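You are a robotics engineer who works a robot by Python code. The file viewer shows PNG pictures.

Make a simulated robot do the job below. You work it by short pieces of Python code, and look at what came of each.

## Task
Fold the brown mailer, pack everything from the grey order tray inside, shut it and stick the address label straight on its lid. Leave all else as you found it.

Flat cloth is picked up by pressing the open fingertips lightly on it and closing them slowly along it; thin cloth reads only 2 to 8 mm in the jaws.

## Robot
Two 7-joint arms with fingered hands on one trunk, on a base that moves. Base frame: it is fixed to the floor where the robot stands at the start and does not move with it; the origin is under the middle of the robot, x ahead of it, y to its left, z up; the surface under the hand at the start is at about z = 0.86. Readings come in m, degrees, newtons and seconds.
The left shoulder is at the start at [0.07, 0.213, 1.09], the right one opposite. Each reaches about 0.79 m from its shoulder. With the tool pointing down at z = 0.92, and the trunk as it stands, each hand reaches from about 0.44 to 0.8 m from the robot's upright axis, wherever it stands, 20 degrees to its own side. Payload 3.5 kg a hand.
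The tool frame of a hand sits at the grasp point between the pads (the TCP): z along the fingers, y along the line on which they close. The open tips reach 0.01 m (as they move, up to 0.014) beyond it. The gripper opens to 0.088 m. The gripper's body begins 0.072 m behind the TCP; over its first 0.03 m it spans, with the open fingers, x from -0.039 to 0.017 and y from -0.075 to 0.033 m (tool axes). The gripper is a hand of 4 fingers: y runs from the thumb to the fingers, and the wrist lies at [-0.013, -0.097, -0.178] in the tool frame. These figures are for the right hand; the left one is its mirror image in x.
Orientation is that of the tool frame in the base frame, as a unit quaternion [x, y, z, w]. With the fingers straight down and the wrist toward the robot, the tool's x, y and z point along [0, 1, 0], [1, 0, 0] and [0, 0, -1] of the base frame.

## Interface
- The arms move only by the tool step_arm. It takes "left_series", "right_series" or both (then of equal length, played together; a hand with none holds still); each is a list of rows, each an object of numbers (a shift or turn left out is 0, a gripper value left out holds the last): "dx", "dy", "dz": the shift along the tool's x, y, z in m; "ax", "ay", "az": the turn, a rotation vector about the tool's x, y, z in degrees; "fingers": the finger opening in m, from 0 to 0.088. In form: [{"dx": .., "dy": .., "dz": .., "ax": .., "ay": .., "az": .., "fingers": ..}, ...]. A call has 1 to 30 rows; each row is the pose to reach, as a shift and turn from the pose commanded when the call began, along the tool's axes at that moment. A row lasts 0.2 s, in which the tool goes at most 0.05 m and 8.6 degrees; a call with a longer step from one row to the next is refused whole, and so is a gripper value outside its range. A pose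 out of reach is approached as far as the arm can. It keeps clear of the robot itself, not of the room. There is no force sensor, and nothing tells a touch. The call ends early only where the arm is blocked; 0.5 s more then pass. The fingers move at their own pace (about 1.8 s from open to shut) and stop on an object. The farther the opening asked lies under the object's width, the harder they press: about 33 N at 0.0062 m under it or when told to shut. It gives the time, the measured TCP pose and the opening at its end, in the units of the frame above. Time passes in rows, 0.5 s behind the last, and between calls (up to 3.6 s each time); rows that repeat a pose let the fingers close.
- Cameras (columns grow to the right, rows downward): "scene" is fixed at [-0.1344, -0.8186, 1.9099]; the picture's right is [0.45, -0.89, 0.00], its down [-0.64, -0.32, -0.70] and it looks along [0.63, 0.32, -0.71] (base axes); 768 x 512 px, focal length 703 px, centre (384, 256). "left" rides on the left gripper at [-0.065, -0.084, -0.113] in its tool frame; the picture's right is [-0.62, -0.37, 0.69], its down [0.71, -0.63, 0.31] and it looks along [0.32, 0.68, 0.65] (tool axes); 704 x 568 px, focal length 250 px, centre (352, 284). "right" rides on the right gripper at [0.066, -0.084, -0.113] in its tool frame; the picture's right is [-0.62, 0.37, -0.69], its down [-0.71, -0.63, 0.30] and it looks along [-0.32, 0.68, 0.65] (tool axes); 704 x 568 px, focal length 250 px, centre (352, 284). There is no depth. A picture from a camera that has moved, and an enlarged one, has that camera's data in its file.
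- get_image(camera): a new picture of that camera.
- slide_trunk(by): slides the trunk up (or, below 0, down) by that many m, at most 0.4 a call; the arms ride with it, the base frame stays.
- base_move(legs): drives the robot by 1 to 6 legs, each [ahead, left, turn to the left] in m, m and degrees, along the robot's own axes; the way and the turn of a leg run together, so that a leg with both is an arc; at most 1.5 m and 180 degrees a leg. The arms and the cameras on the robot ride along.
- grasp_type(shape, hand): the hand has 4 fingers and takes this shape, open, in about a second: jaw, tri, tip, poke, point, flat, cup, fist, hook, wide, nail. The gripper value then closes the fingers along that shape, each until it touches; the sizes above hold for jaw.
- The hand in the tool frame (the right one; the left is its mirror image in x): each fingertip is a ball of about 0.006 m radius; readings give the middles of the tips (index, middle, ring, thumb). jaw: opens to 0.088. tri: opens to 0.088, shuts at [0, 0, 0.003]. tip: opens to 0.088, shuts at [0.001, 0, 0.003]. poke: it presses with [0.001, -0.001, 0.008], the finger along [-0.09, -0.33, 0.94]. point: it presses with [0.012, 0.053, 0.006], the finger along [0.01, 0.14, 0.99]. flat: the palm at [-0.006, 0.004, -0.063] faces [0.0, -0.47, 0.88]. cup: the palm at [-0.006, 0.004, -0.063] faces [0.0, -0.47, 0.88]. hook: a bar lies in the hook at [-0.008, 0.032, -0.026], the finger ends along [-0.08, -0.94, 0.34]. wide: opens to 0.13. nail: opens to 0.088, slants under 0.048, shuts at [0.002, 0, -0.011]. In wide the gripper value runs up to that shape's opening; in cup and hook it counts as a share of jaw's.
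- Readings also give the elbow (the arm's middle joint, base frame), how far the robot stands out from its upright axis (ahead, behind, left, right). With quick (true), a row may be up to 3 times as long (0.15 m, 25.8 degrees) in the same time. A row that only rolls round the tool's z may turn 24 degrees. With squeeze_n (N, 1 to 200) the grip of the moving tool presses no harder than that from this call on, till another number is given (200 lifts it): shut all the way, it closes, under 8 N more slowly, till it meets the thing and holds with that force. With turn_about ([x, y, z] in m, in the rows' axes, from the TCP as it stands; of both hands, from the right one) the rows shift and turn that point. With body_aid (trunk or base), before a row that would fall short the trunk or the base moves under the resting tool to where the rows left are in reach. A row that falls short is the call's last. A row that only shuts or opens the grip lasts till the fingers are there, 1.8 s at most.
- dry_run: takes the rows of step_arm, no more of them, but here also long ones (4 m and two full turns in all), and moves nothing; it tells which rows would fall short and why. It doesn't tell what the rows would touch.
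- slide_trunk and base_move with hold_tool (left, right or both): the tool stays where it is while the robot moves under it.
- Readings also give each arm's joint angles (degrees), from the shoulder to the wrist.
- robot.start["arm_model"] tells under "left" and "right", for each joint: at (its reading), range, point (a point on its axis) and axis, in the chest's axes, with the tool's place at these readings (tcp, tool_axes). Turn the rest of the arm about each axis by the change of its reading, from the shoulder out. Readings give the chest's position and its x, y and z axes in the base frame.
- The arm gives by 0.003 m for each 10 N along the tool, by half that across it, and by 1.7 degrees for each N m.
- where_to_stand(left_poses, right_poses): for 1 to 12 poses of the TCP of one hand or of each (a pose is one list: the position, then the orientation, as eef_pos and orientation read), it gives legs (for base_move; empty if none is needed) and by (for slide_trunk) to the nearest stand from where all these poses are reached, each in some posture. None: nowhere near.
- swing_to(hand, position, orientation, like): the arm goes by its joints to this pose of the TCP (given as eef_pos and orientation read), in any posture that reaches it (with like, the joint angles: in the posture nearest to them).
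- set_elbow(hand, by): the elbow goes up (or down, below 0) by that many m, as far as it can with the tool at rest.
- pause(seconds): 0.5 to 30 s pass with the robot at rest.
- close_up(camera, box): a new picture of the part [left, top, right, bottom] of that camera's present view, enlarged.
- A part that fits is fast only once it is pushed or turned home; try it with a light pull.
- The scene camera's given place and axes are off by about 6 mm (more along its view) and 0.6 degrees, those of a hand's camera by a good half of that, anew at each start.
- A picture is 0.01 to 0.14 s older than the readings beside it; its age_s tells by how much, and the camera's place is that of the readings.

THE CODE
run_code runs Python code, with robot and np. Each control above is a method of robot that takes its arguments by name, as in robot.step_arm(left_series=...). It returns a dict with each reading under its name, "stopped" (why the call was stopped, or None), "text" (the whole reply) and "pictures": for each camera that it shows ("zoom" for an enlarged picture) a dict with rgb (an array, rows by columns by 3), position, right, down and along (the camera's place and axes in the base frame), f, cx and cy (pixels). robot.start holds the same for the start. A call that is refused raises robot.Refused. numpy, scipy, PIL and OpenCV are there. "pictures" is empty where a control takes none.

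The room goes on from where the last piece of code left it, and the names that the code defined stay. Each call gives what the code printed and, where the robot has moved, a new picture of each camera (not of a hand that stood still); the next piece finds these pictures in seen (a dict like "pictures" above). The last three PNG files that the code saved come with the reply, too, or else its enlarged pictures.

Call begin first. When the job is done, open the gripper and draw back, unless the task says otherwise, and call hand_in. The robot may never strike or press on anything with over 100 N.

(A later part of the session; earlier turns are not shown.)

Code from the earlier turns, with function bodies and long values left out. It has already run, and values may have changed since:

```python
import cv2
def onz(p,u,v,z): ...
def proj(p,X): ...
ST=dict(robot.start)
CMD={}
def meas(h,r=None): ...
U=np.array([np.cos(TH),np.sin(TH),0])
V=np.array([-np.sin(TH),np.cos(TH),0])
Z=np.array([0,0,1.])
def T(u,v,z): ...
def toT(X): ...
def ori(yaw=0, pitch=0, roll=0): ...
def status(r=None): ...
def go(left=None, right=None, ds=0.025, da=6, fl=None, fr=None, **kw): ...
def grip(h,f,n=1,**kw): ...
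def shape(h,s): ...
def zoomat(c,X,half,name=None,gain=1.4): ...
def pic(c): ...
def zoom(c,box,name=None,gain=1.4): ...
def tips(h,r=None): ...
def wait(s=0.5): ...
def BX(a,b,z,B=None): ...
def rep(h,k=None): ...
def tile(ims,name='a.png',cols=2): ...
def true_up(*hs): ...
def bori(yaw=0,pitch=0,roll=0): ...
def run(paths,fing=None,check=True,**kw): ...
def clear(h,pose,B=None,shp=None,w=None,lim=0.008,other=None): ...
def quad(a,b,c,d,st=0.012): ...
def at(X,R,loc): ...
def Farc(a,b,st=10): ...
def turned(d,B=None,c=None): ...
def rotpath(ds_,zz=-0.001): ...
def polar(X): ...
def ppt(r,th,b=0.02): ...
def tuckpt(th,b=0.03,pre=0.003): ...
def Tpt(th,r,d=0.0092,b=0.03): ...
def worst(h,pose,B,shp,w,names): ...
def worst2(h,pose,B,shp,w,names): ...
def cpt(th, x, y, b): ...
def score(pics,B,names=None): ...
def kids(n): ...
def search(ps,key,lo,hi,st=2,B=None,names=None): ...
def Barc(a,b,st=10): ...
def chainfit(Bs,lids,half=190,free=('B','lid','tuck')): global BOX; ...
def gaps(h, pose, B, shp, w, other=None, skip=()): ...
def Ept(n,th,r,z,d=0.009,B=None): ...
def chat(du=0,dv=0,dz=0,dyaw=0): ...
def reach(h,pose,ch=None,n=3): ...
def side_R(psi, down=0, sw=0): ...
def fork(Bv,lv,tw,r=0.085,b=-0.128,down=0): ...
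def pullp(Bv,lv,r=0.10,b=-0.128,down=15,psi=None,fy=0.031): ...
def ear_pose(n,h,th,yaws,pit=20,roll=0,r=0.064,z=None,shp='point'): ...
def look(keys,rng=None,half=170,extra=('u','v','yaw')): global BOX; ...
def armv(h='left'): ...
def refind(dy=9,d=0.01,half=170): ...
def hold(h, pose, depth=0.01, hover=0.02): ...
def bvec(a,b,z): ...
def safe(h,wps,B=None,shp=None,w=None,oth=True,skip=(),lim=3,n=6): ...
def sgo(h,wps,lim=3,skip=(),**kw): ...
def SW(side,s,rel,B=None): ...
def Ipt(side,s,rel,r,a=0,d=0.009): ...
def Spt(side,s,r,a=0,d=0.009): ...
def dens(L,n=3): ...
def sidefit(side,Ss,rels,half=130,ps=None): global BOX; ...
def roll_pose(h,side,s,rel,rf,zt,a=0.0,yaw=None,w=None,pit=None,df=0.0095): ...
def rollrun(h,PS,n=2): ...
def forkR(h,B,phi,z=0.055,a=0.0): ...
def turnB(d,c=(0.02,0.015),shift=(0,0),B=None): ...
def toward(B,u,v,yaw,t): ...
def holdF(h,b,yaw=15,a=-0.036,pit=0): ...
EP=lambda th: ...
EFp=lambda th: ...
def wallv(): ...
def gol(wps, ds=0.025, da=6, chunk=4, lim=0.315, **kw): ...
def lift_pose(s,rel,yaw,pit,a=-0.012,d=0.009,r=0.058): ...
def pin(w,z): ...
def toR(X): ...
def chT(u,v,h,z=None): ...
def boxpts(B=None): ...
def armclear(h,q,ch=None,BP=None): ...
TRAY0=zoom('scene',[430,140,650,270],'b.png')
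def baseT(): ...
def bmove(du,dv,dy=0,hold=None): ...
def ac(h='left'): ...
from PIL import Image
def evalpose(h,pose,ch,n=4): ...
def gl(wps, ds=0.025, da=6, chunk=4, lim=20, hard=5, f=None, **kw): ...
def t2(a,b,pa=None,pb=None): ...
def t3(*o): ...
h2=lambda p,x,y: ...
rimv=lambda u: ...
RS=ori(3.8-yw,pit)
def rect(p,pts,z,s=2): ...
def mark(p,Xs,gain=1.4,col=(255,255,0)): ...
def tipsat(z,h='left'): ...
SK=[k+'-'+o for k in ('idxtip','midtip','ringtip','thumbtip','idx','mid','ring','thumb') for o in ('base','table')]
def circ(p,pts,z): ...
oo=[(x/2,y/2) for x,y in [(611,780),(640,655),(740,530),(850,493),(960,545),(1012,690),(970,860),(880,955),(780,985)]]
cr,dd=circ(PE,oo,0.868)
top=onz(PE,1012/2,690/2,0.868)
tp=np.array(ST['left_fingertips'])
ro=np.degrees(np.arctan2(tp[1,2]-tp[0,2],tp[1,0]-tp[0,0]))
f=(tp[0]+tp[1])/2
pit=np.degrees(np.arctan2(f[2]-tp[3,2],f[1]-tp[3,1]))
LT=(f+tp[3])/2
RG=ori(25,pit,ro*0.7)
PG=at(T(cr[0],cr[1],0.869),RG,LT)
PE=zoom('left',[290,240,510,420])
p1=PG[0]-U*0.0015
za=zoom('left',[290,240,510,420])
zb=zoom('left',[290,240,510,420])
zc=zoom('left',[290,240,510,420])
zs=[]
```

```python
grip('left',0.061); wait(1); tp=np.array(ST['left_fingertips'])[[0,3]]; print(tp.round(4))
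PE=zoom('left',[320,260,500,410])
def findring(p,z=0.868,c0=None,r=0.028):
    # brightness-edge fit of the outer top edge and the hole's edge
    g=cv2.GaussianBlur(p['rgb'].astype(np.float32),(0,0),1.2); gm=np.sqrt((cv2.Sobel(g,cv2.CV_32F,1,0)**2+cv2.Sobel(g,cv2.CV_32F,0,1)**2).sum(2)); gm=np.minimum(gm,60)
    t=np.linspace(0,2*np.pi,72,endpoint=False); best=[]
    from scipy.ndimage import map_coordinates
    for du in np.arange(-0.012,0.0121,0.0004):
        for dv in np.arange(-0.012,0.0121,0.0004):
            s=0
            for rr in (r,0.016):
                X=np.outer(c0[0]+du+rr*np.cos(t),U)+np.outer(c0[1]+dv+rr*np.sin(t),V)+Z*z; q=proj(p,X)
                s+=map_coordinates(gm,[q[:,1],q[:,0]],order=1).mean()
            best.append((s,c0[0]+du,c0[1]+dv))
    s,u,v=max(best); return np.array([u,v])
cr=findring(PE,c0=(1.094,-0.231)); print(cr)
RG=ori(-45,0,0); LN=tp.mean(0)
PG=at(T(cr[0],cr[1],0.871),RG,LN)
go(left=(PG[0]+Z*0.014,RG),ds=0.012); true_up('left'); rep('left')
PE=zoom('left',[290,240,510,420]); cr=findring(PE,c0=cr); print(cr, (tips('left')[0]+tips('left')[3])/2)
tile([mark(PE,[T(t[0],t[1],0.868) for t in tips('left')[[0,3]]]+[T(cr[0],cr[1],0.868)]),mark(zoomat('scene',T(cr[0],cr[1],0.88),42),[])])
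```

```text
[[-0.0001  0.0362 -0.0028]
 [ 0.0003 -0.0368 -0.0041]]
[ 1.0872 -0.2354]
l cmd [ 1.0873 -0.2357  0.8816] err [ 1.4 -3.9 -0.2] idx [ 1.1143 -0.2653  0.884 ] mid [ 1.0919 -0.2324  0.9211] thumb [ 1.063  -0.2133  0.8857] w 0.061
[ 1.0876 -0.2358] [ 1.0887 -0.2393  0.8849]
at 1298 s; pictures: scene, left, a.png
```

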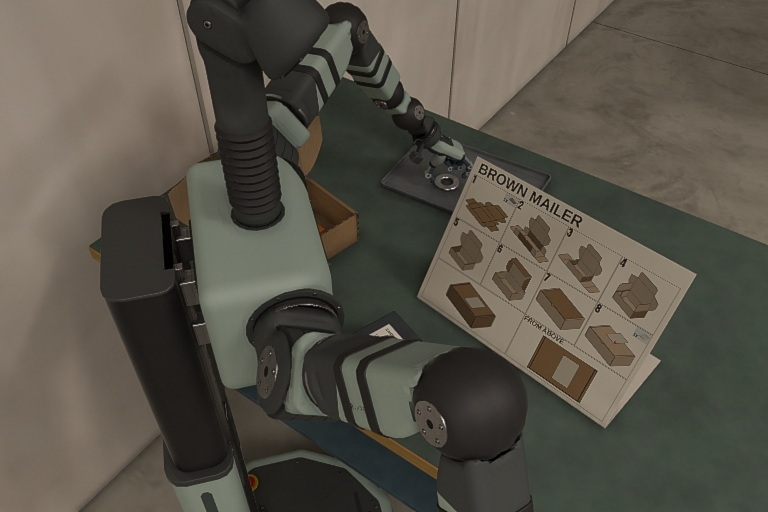

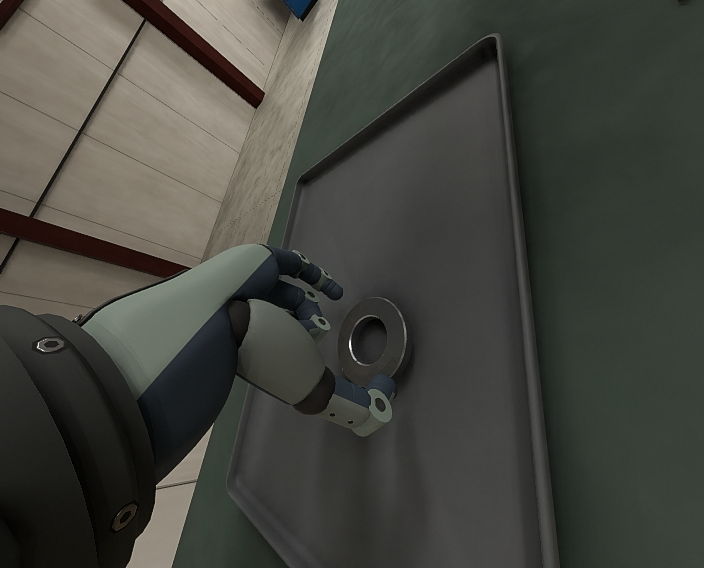

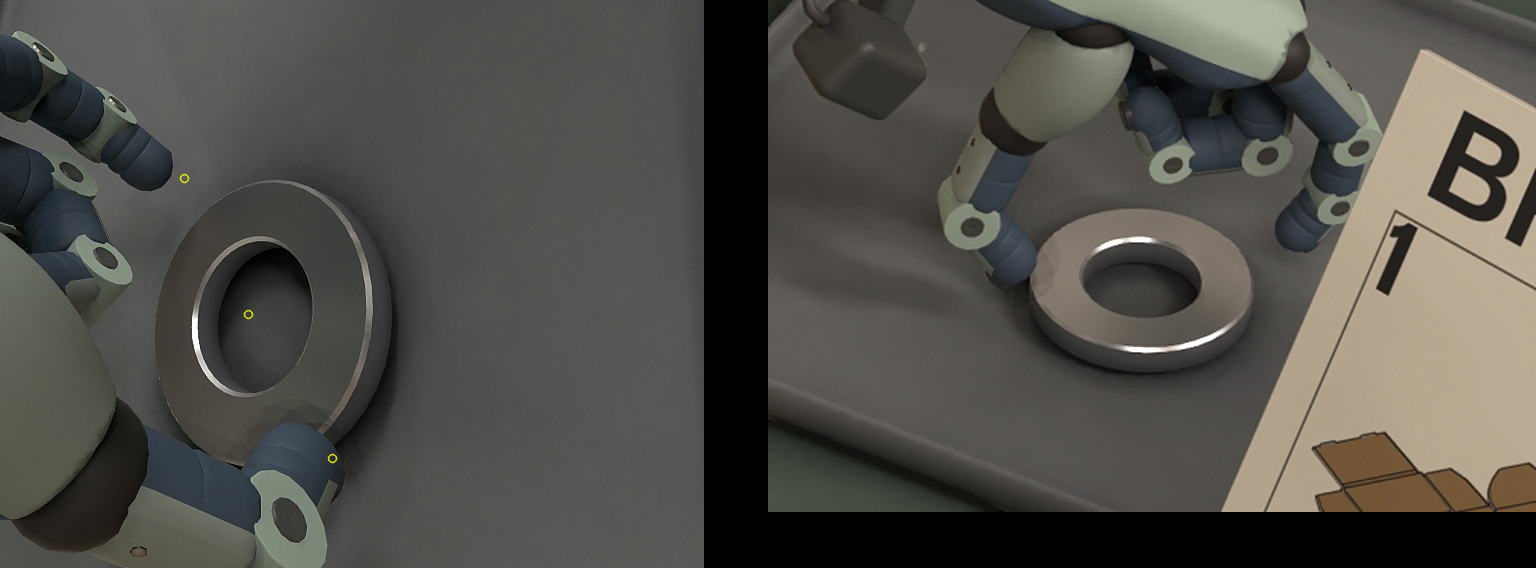

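```python
def servo(h,p,R,n=3,tol=0.0009,axes=(1,1,1),ds=0.005):
    # bring the measured TCP to p; returns the offset of the command
    off=CMD[h][0]*0
    go(**{h:(p,R)},ds=ds); wait()
    for i in range(n):
        e=(p-meas(h)[0])*np.array(axes)
        if np.linalg.norm(e)<tol: break
        off=off+e*0.85; go(**{h:(p+off,R)},ds=ds); wait()
    return off
PG=at(T(1.0878,-0.2358,0.871),RG,LN)
off=servo('left',PG[0]+Z*0.009,RG); print(off, (tips('left')[0]+tips('left')[3])/2)
off[2]=0
go(left=(PG[0]+off-Z*0.003,RG),ds=0.004); wait(); rep('left'); za=zoomat('scene',T(cr[0],cr[1],0.88),42)
run({'left':[(PG[0]+off-Z*0.005,RG),(PG[0]+off-Z*0.007,RG),(PG[0]+off-Z*0.007,RG)]},fing={'left':0.0},squeeze_n=8); wait(1); rep('left'); zb=zoomat('scene',T(cr[0],cr[1],0.88),42)
go(left=(CMD['left'][0]+Z*0.016,RG),ds=0.008); wait(); rep('left'); zc=zoomat('scene',T(cr[0],cr[1],0.88),42)
tile([mark(z,[]) for z in (za,zb,zc,zoom('left',[290,240,510,420]))])
```

```text
[-0.0001  0.0006  0.0006] [ 1.0883 -0.2353  0.8799]
l cmd [ 1.0878 -0.2355  0.8646] err [ 0.3 -1.2  2.7] idx [ 1.1137 -0.2624  0.8699] mid [ 1.0912 -0.2296  0.907 ] thumb [ 1.0614 -0.2095  0.8715] w 0.0606
l cmd [ 1.0878 -0.2355  0.8606] err [ 0.4 -1.5  2. ] idx [ 1.1086 -0.2594  0.8698] mid [ 1.0919 -0.2316  0.9112] thumb [ 1.065  -0.2137  0.8704] w 0.0533
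l cmd [ 1.0878 -0.2355  0.8766] err [-0.  -0.8 -2.2] idx [ 1.1079 -0.2585  0.8821] mid [ 1.0915 -0.2307  0.923 ] thumb [ 1.0657 -0.2136  0.8823] w 0.0539
at 1307 s; pictures: scene, left, a.png
```

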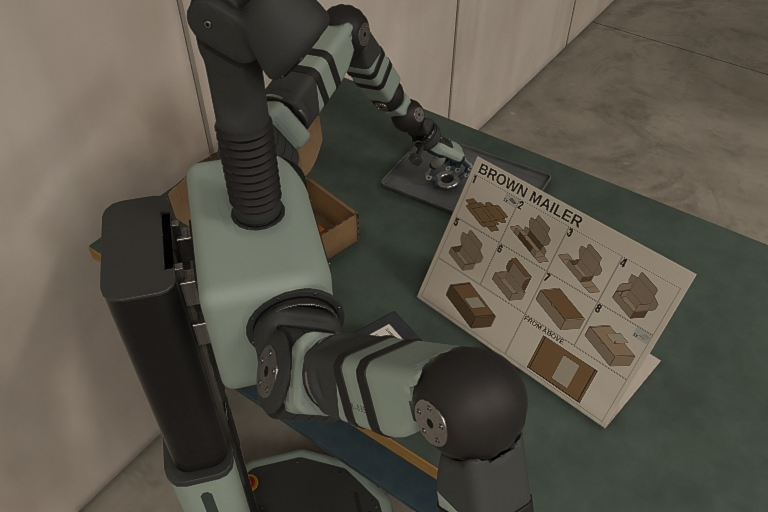

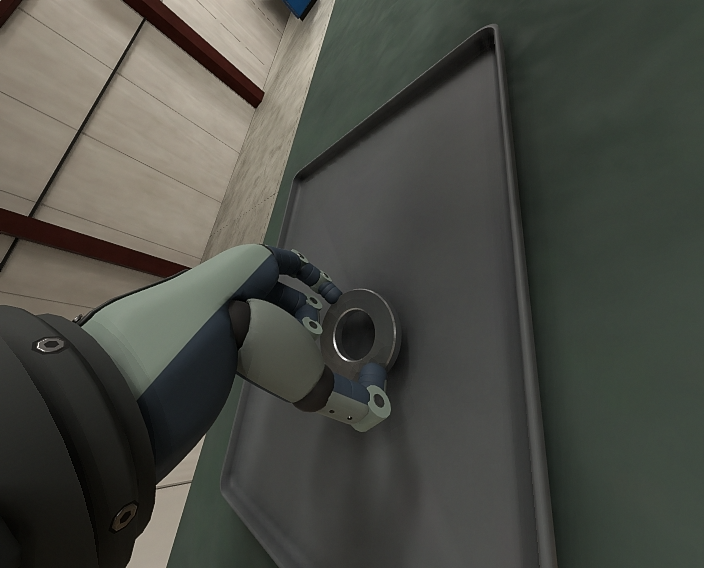

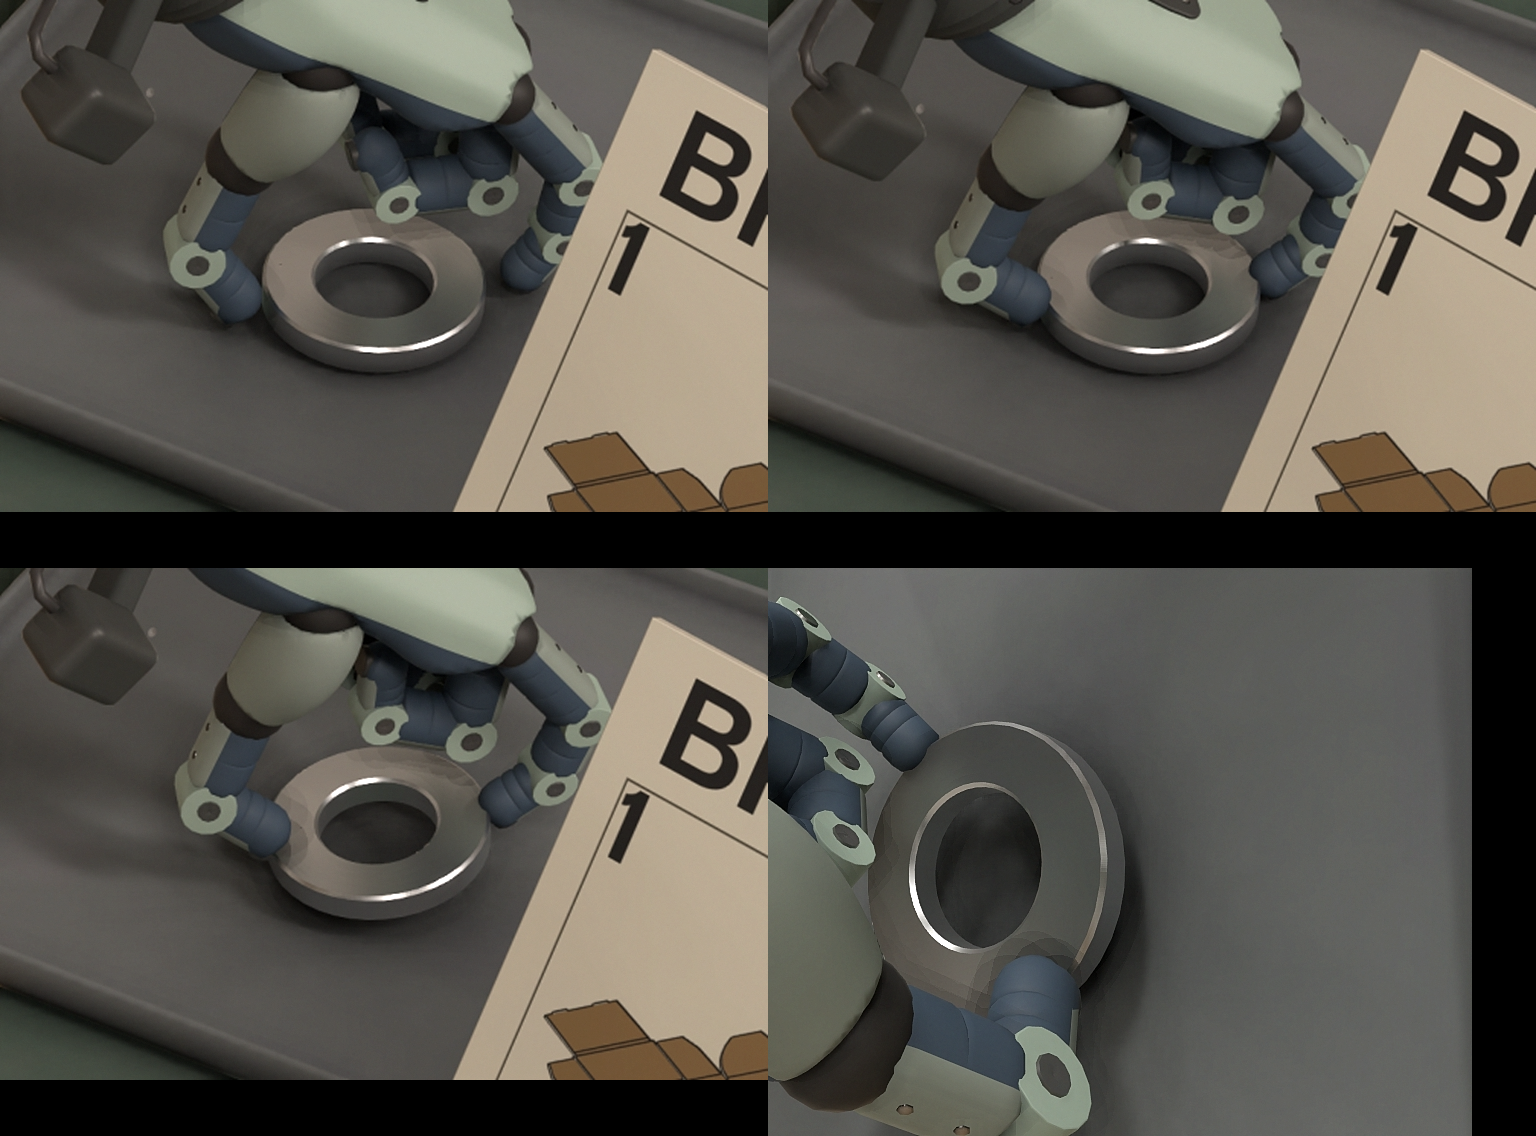

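```python
za=zoom('left',[290,260,470,410]); wait(10); rep('left'); zb=zoom('left',[290,260,470,410])
p0,R0=CMD['left']
go(left=[(p0+U*0.02,R0),(p0-U*0.02,R0),(p0+V*0.02,R0),(p0,R0)],ds=0.02); wait(); rep('left'); zc=zoom('left',[290,260,470,410])
tile([mark(z,[]) for z in (za,zb,zc,zoomat('scene',T(cr[0],cr[1],0.88),42))])
```

```text
l cmd [ 1.0878 -0.2355  0.8766] err [ 0.1 -0.8 -2.3] idx [ 1.108  -0.2586  0.882 ] mid [ 1.0916 -0.2308  0.9229] thumb [ 1.0658 -0.2137  0.8822] w 0.0539
l cmd [ 1.0878 -0.2355  0.8766] err [-0.2 -1.9  0. ] idx [ 1.1078 -0.2597  0.8843] mid [ 1.0914 -0.2318  0.9252] thumb [ 1.0656 -0.2147  0.8845] w 0.0539
at 1320 s; pictures: scene, a.png
```

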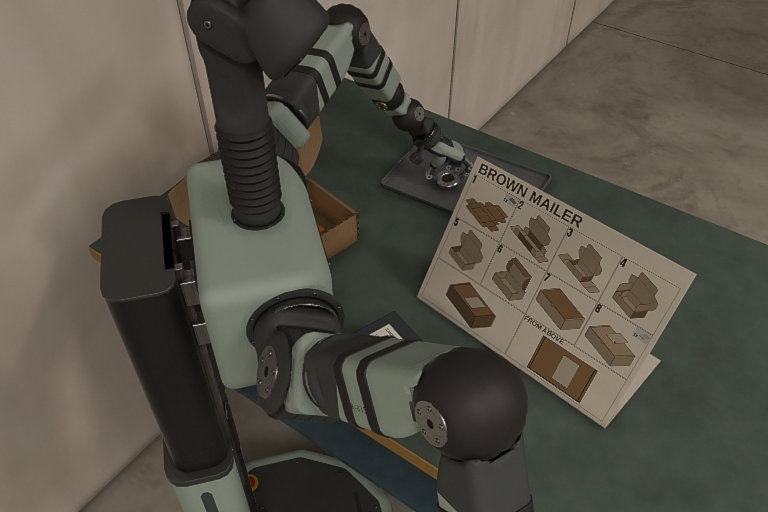

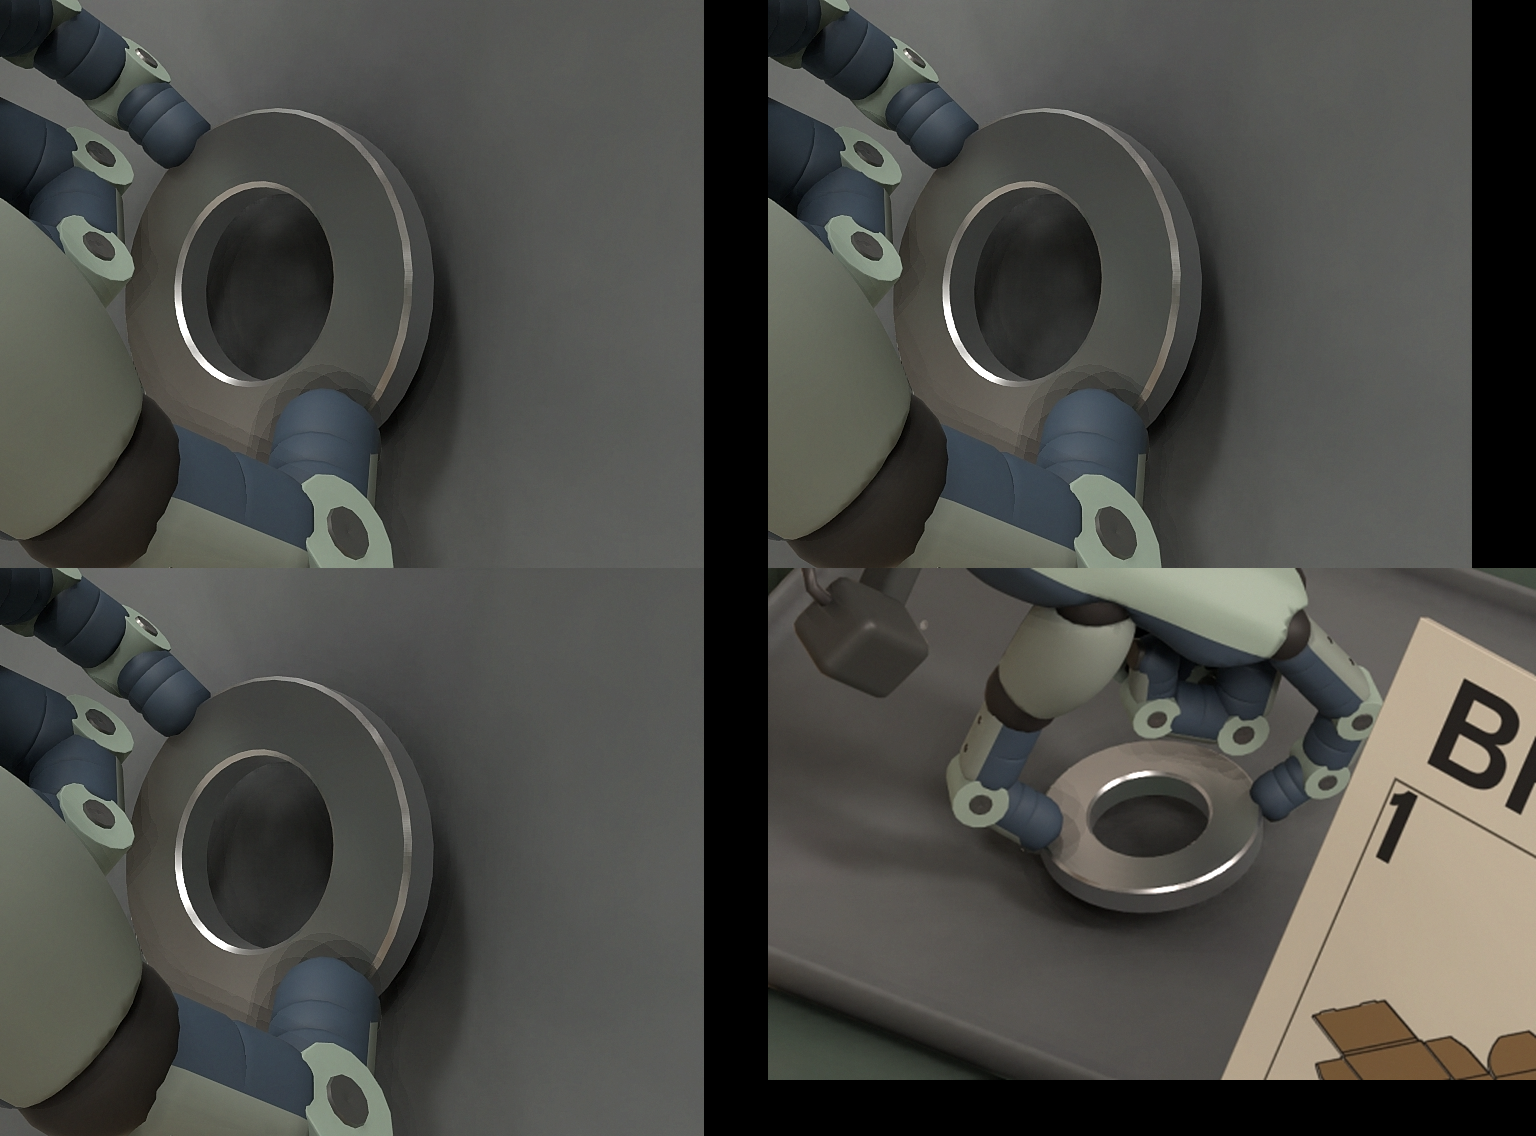

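```python
p0,R0=CMD['left']
print(gl([(p0+Z*0.014,R0),(T(1.05,-0.2,0.891),ori(0,0,0)),(T(0.945,-0.15,0.891),ori(25,0,0)),(T(0.945,-0.15,0.878),ori(25,0,0))],ds=0.012,da=4,chunk=6)); rep('left'); status()
print(clear('left',meas('left'),lim=0.03))
Image.fromarray(mark(zoom('left',[290,260,470,410]),[])).save('a.png')
```

```text
{'CARD': 133, 'DISP': 233, 'BOX': 78, 'WALL': 408}
l cmd [ 0.945 -0.15   0.878] err [ 1.2 -1.9 -1.7] idx [ 0.9739 -0.1406  0.8841] mid [ 0.9421 -0.1465  0.9249] thumb [ 0.9173 -0.1649  0.8842] w 0.0539
L T [ 0.9462 -0.1519  0.8763] err [ 1.1 -2.  -1.8] deg 0.3 w 0.0539 q [126.9, 38.7, -7.3, 127.4, 38.6, 38.4, 40.1] elb [ 0.86 -0.15  1.33]
R T [ 0.3361 -0.8743  0.9908] err [-0.1 -0.5 -0.5] deg 0.1 w 0.0575 q [152.7, 36.3, -64.4, 114.6, -48.0, -8.9, -65.6] elb [ 0.28 -0.71  1.41]
{'thumbtip-table': 21, 'idxtip-table': 20, 'idx-table': 27, 'thumb-table': 29}
at 1328 s; pictures: scene, left, a.png
```

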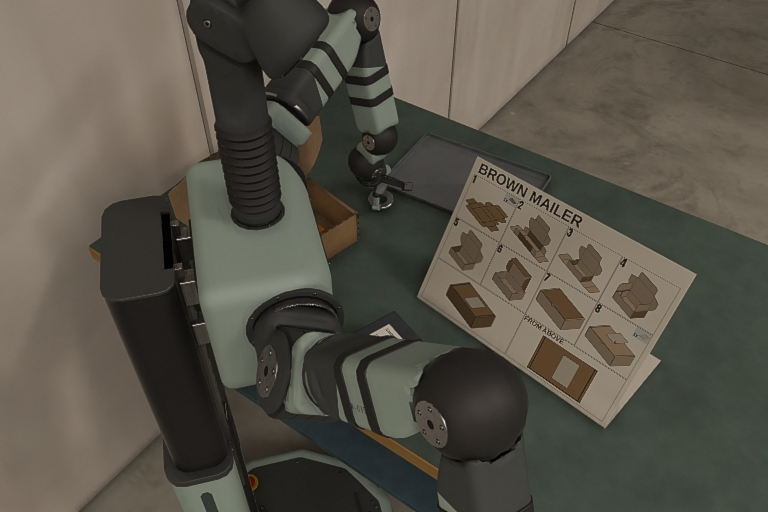

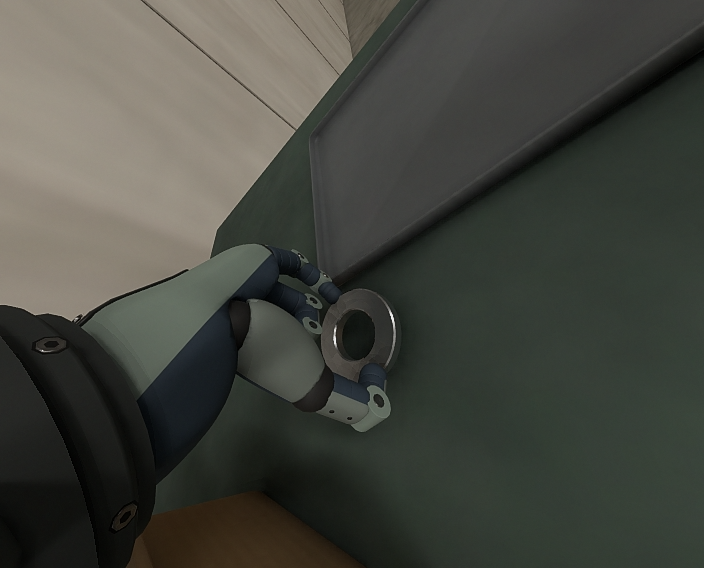

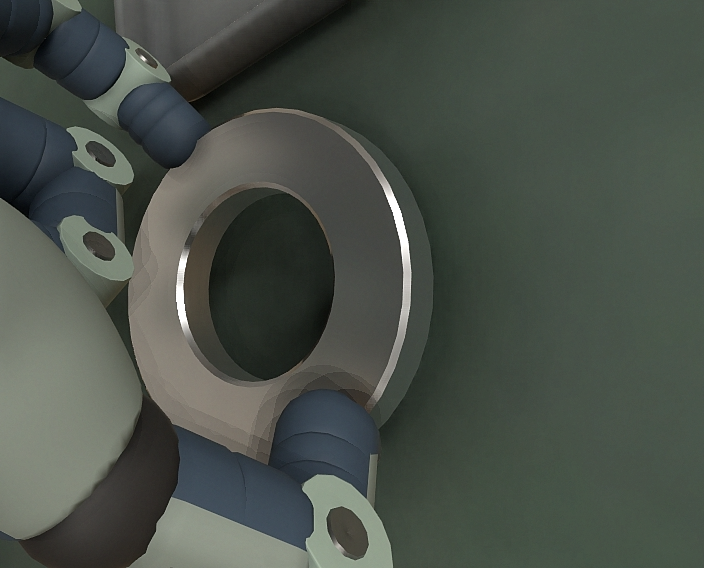

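```python
bmove(-0.21,-0.003,hold='left'); print(ac()); rep('left')
RPL=bori(0,0,0); PPL=(BX(0.008,-0.063,0.0),RPL)
Zp=lambda p,z:T(*toT(p)[:2],z)
w1=[(Zp(BX(0.0,-0.185,0),0.882),bori(-15)),(Zp(BX(0.0,-0.175,0),0.955),RPL)]
w2=[(Zp(PPL[0],0.955),RPL),(Zp(PPL[0],0.887),RPL)]
print(safe('left',w1+w2,skip=SK,n=10))
print(gl(w1[0],ds=0.012,da=4,chunk=6)); rep('left')
if ST['left_gripper_width']>0.05:
    go(left=[w1[1]]+w2,ds=0.012,da=4); wait(); rep('left'); print(ac())
tile([mark(zoom('left',[250,180,560,480]),[]),mark(zoomat('scene',BX(0,-0.03,0.03),70),[])])
```

```text
base None [0.193, -0.283, -40.0]
{'CARD': 154, 'DISP': 256, 'BOX': 79, 'WALL': 433}
l cmd [ 0.9451 -0.1501  0.8773] err [0. 0. 0.] idx [ 0.9728 -0.1388  0.8851] mid [ 0.9411 -0.1447  0.9259] thumb [ 0.9162 -0.163   0.8852] w 0.0539
(21, 'idx-B')
{'CARD': 119, 'DISP': 232, 'BOX': 80, 'WALL': 434}
l cmd [ 0.896  -0.1108  0.882 ] err [ 0.7  0.7 -1.1] idx [ 0.9113 -0.0839  0.8887] mid [ 0.8907 -0.1087  0.9296] thumb [ 0.8825 -0.1384  0.8887] w 0.0539
l cmd [ 0.7779 -0.0792  0.887 ] err [-0.2  0.4  0.2] idx [ 0.785  -0.0497  0.895 ] mid [ 0.7713 -0.079   0.9358] thumb [ 0.7713 -0.1098  0.895 ] w 0.0539
{'CARD': 175, 'DISP': 217, 'BOX': 85, 'WALL': 412}
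at 1340 s; pictures: scene, right, left, a.png
```

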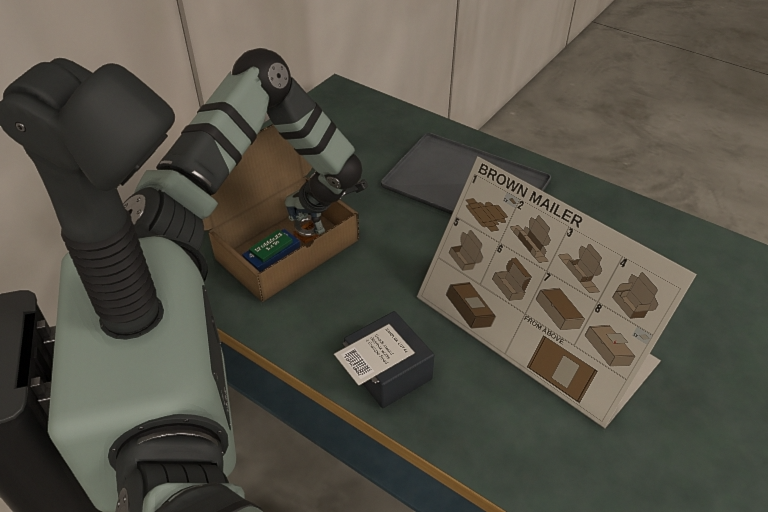

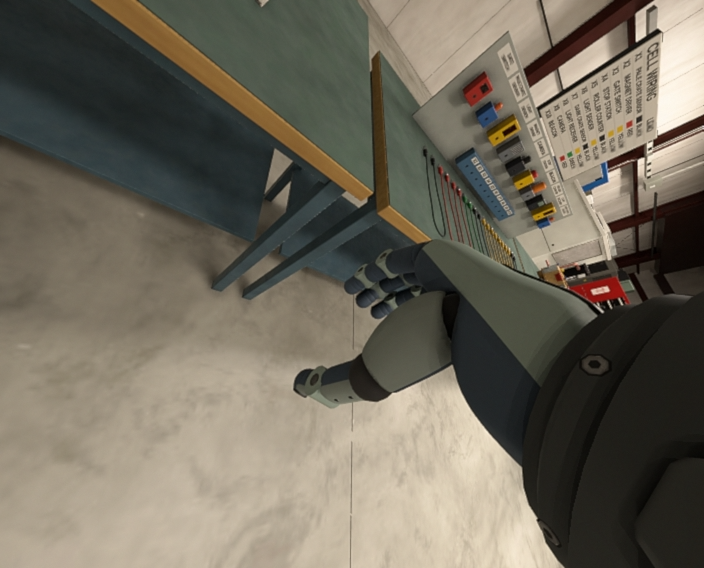

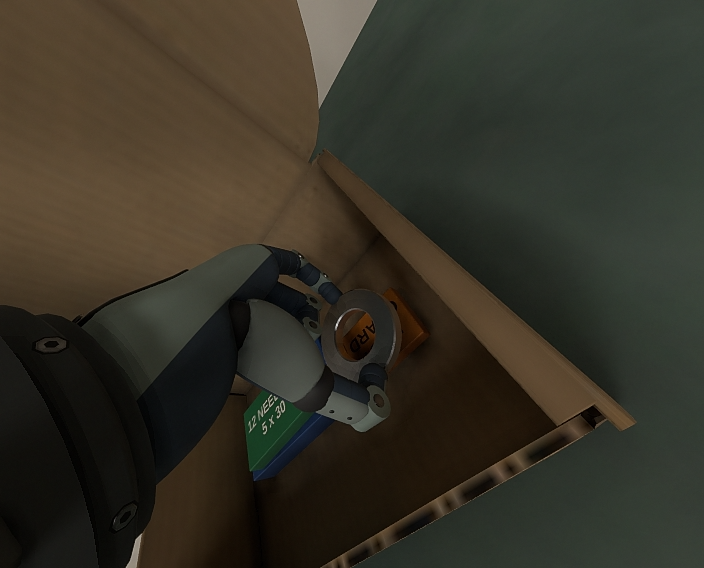

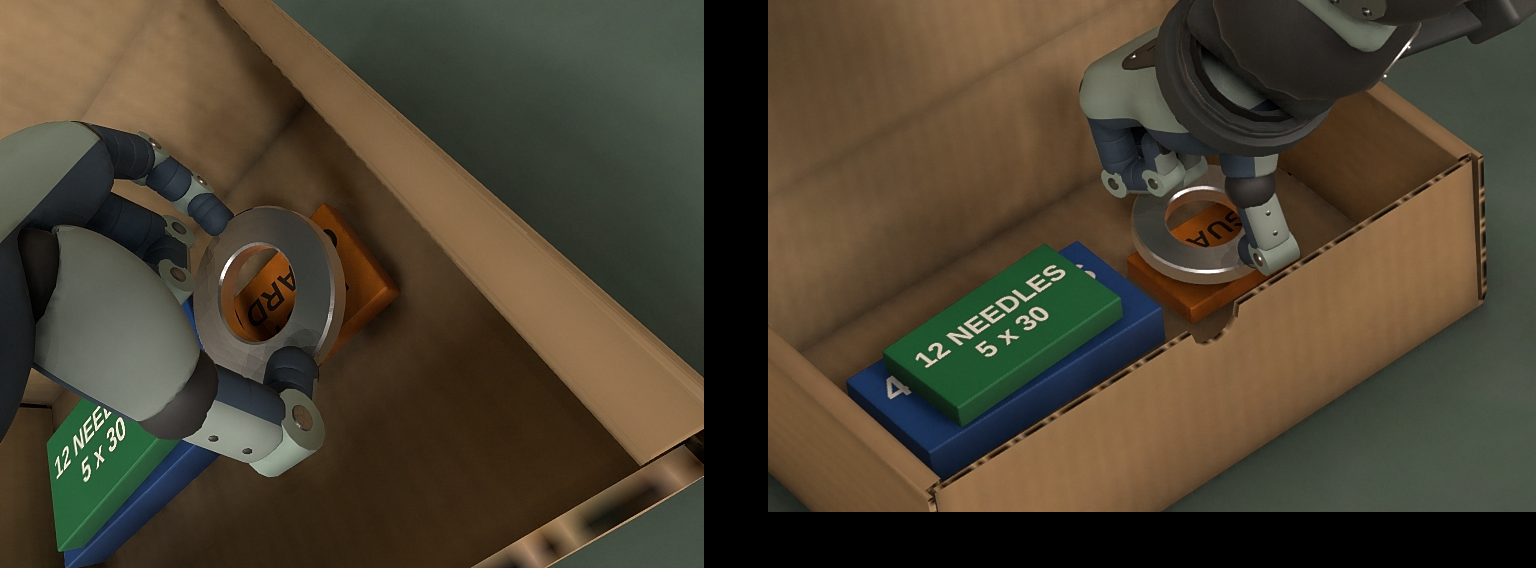

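```python
go(left=(Zp(PPL[0],0.8725),RPL),ds=0.004); wait(); rep('left')
grip('left',0.066); wait(1); rep('left')
wps=[(Zp(PPL[0],0.90),RPL),(Zp(PPL[0],0.975)-bvec(0.015,0,0),RPL),(T(0.83,-0.18,1.0),ori(10,0,0))]
print(safe('left',wps,skip=SK,n=10))
print(gl(wps[0],ds=0.008)); print(gl(wps[1:],ds=0.02))
tile([mark(pic('left'),[]),mark(zoomat('scene',BX(0,0,0.03),95),[])])
```

```text
l cmd [ 0.7779 -0.0792  0.8725] err [ 1.5 -0.2  4.1] idx [ 0.7867 -0.0503  0.8843] mid [ 0.773  -0.0795  0.9252] thumb [ 0.7732 -0.1093  0.8846] w 0.0533
l cmd [ 0.7779 -0.0792  0.8725] err [ 1.1  0.8 -0.6] idx [ 0.7865 -0.0403  0.8717] mid [ 0.7719 -0.0803  0.9118] thumb [ 0.7709 -0.118   0.8717] w 0.0665
(20, 'idx-B')
{'CARD': 180, 'DISP': 226, 'BOX': 97, 'WALL': 408}
{'CARD': 203, 'DISP': 258, 'BOX': 108, 'WALL': 359}
at 1351 s; pictures: scene, left, a.png
```

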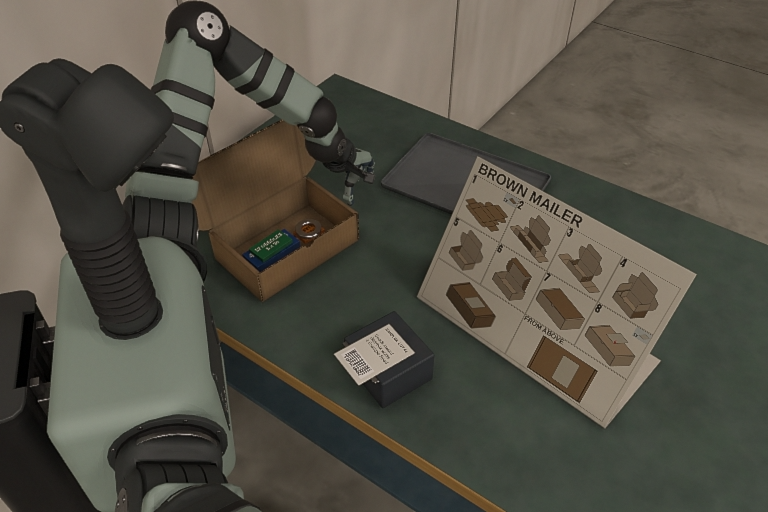

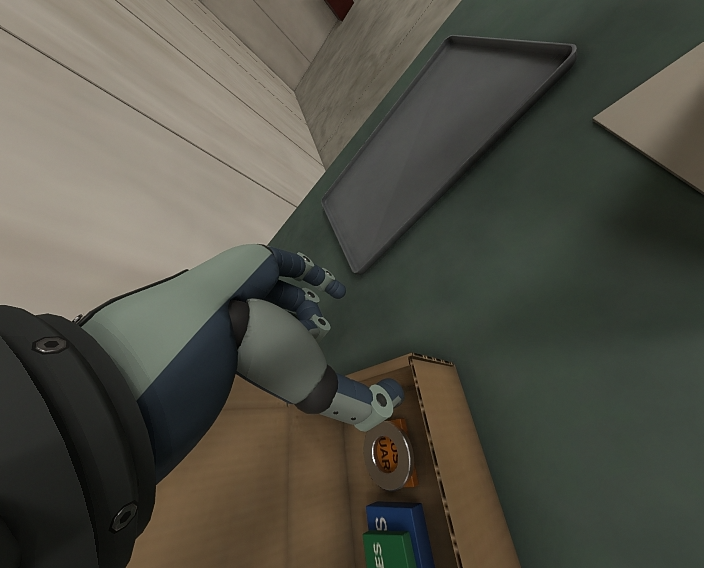

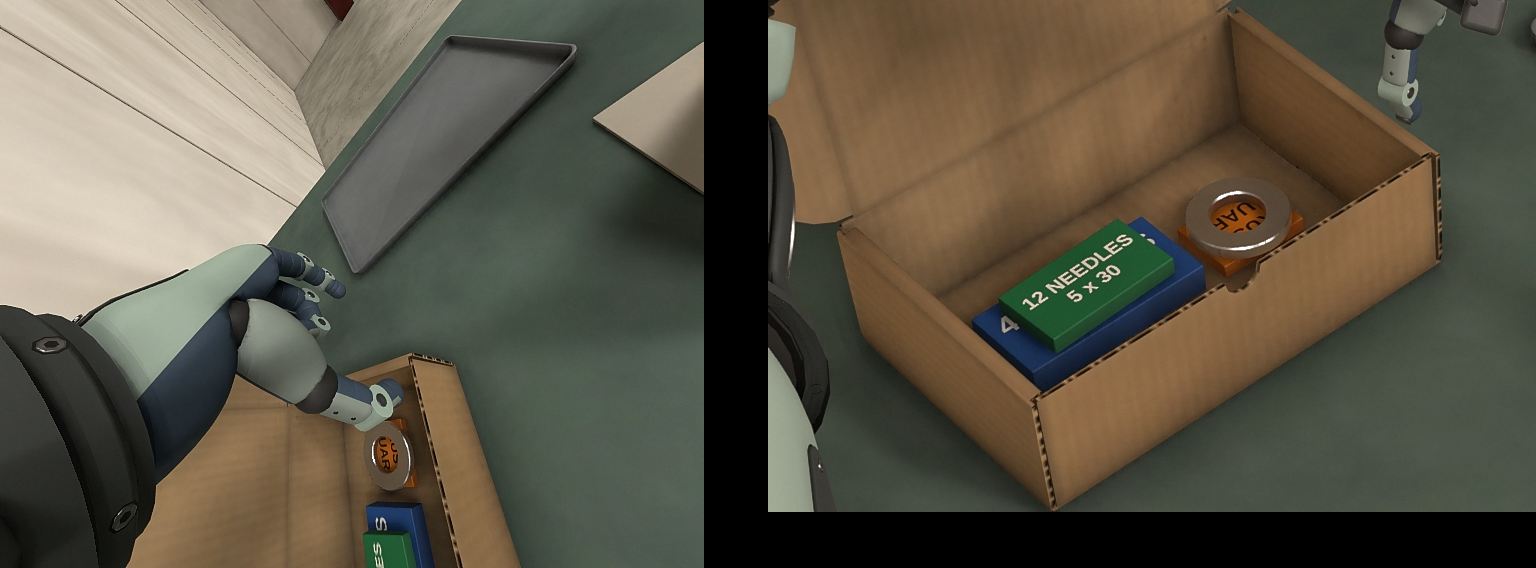

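```python
print(safe('left',(CMD['left'][0]+U*0.2,None),n=12))
bmove(0.195,0.0); print(ac(),ac('right'))
shape('left','tip'); grip('left',0.078,squeeze_n=200); wait(0.5)
tp=np.array(ST['left_fingertips']); mid=(tp[0]+tp[3])/2
PS=at(T(1.122,rimv(1.122)+0.179+0.02,0.8675),RS,mid)
print(gl([(T(1.11,-0.12,0.96),RS),(PS[0]+Z*0.03,RS)],ds=0.02)); true_up('left'); rep('left')
PE=zoom('left',[290,220,560,460]); Image.fromarray(mark(PE,[T(t[0],t[1],0.86) for t in tips('left')[[0,3]]]+[T(u,rimv(u)+0.179,0.87) for u in (1.02,1.08,1.14,1.2)])).save('a.png')
```

```text
(30, '')
base None [0.382, -0.284, -40.2]
{'CARD': 167, 'DISP': 232, 'BOX': 103, 'WALL': 360} {'CARD': 447, 'DISP': 240, 'BOX': 398, 'WALL': 710}
{'CARD': 218, 'DISP': 232, 'BOX': 67, 'WALL': 327}
l cmd [ 1.1224 -0.081   0.9004] err [-0.4 -3.1  0.9] idx [ 1.1668 -0.0813  0.8988] mid [ 1.1172 -0.0774  0.9413] thumb [ 1.0763 -0.0864  0.898 ] w 0.0746
at 1361 s; pictures: scene, right, left, a.png
```

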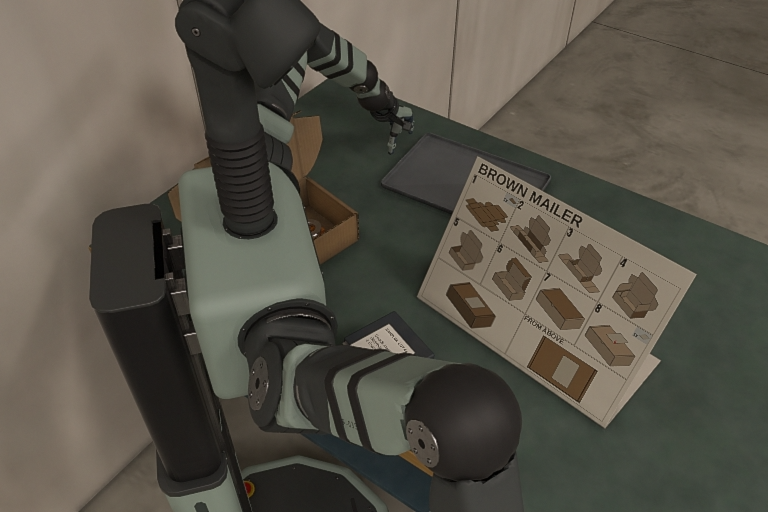

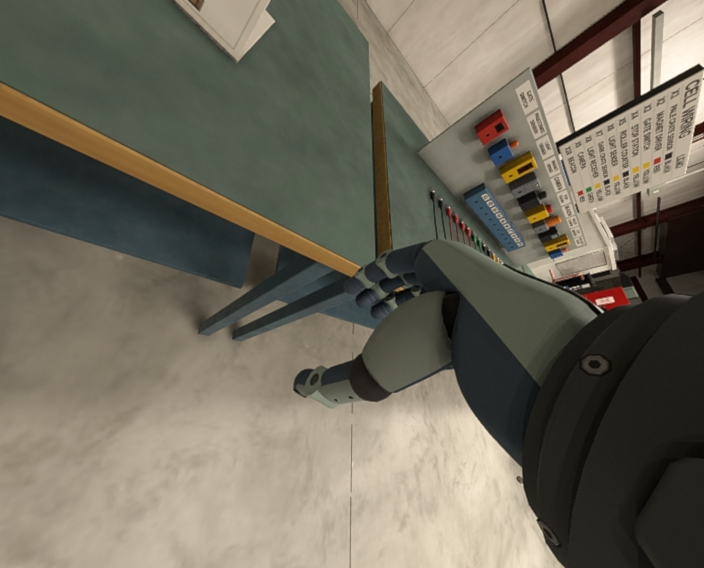

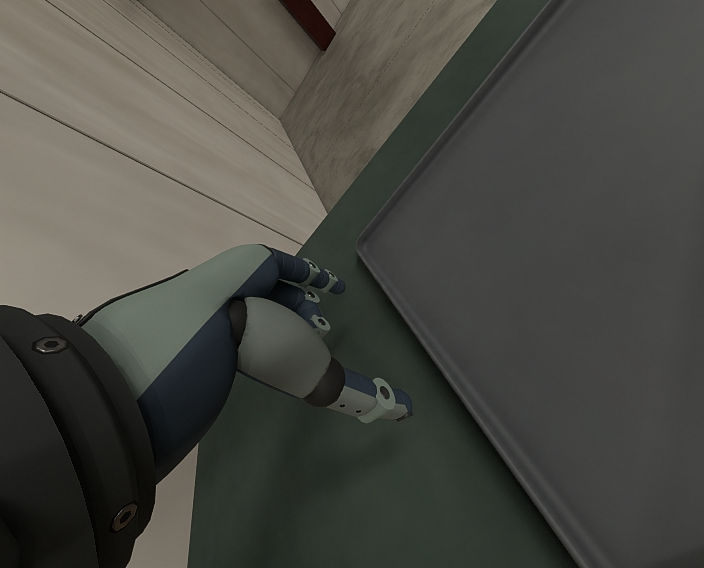

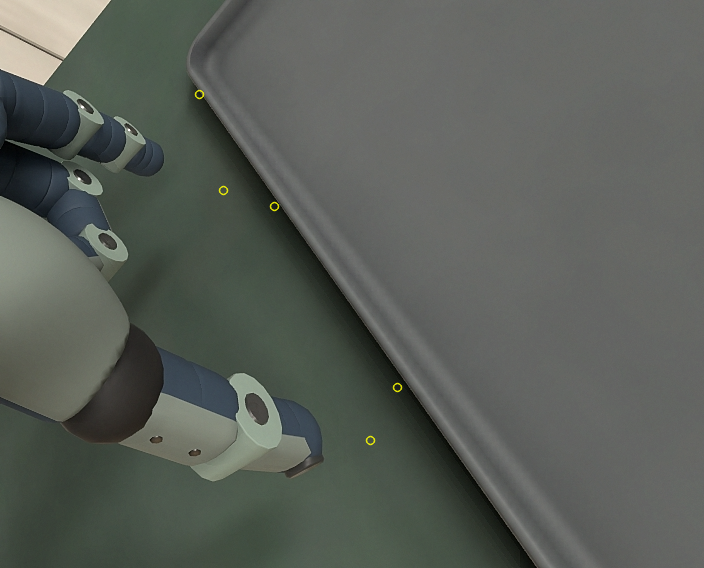

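```python
print(gl((PS[0]+Z*0.001,RS),ds=0.008)); wait(); rep('left')
PEND=at(T(1.122,rimv(1.122)+0.012,0.8685),RS,mid)
print(gl(PEND,ds=0.008,chunk=8)); wait(); rep('left')
z1=zoom('scene',[430,140,650,270])
tile([mark(TRAY0,[]),mark(z1,[]),(mark(TRAY0,[])//2+mark(z1,[])//2)])
```

```text
{'CARD': 274, 'DISP': 232, 'BOX': 55, 'WALL': 334}
l cmd [ 1.1224 -0.081   0.8714] err [ 0.4 -1.9  1.4] idx [ 1.1677 -0.08    0.8703] mid [ 1.118  -0.0762  0.9128] thumb [ 1.0771 -0.0852  0.8695] w 0.0746
{'CARD': 99, 'DISP': 232, 'BOX': 76, 'WALL': 371}
l cmd [ 1.1224 -0.268   0.8714] err [-0.4 -2.7  1.4] idx [ 1.1641 -0.2678  0.8692] mid [ 1.1172 -0.264   0.9128] thumb [ 1.08   -0.2745  0.8698] w 0.0762
at 1369 s; pictures: scene, left, a.png
```

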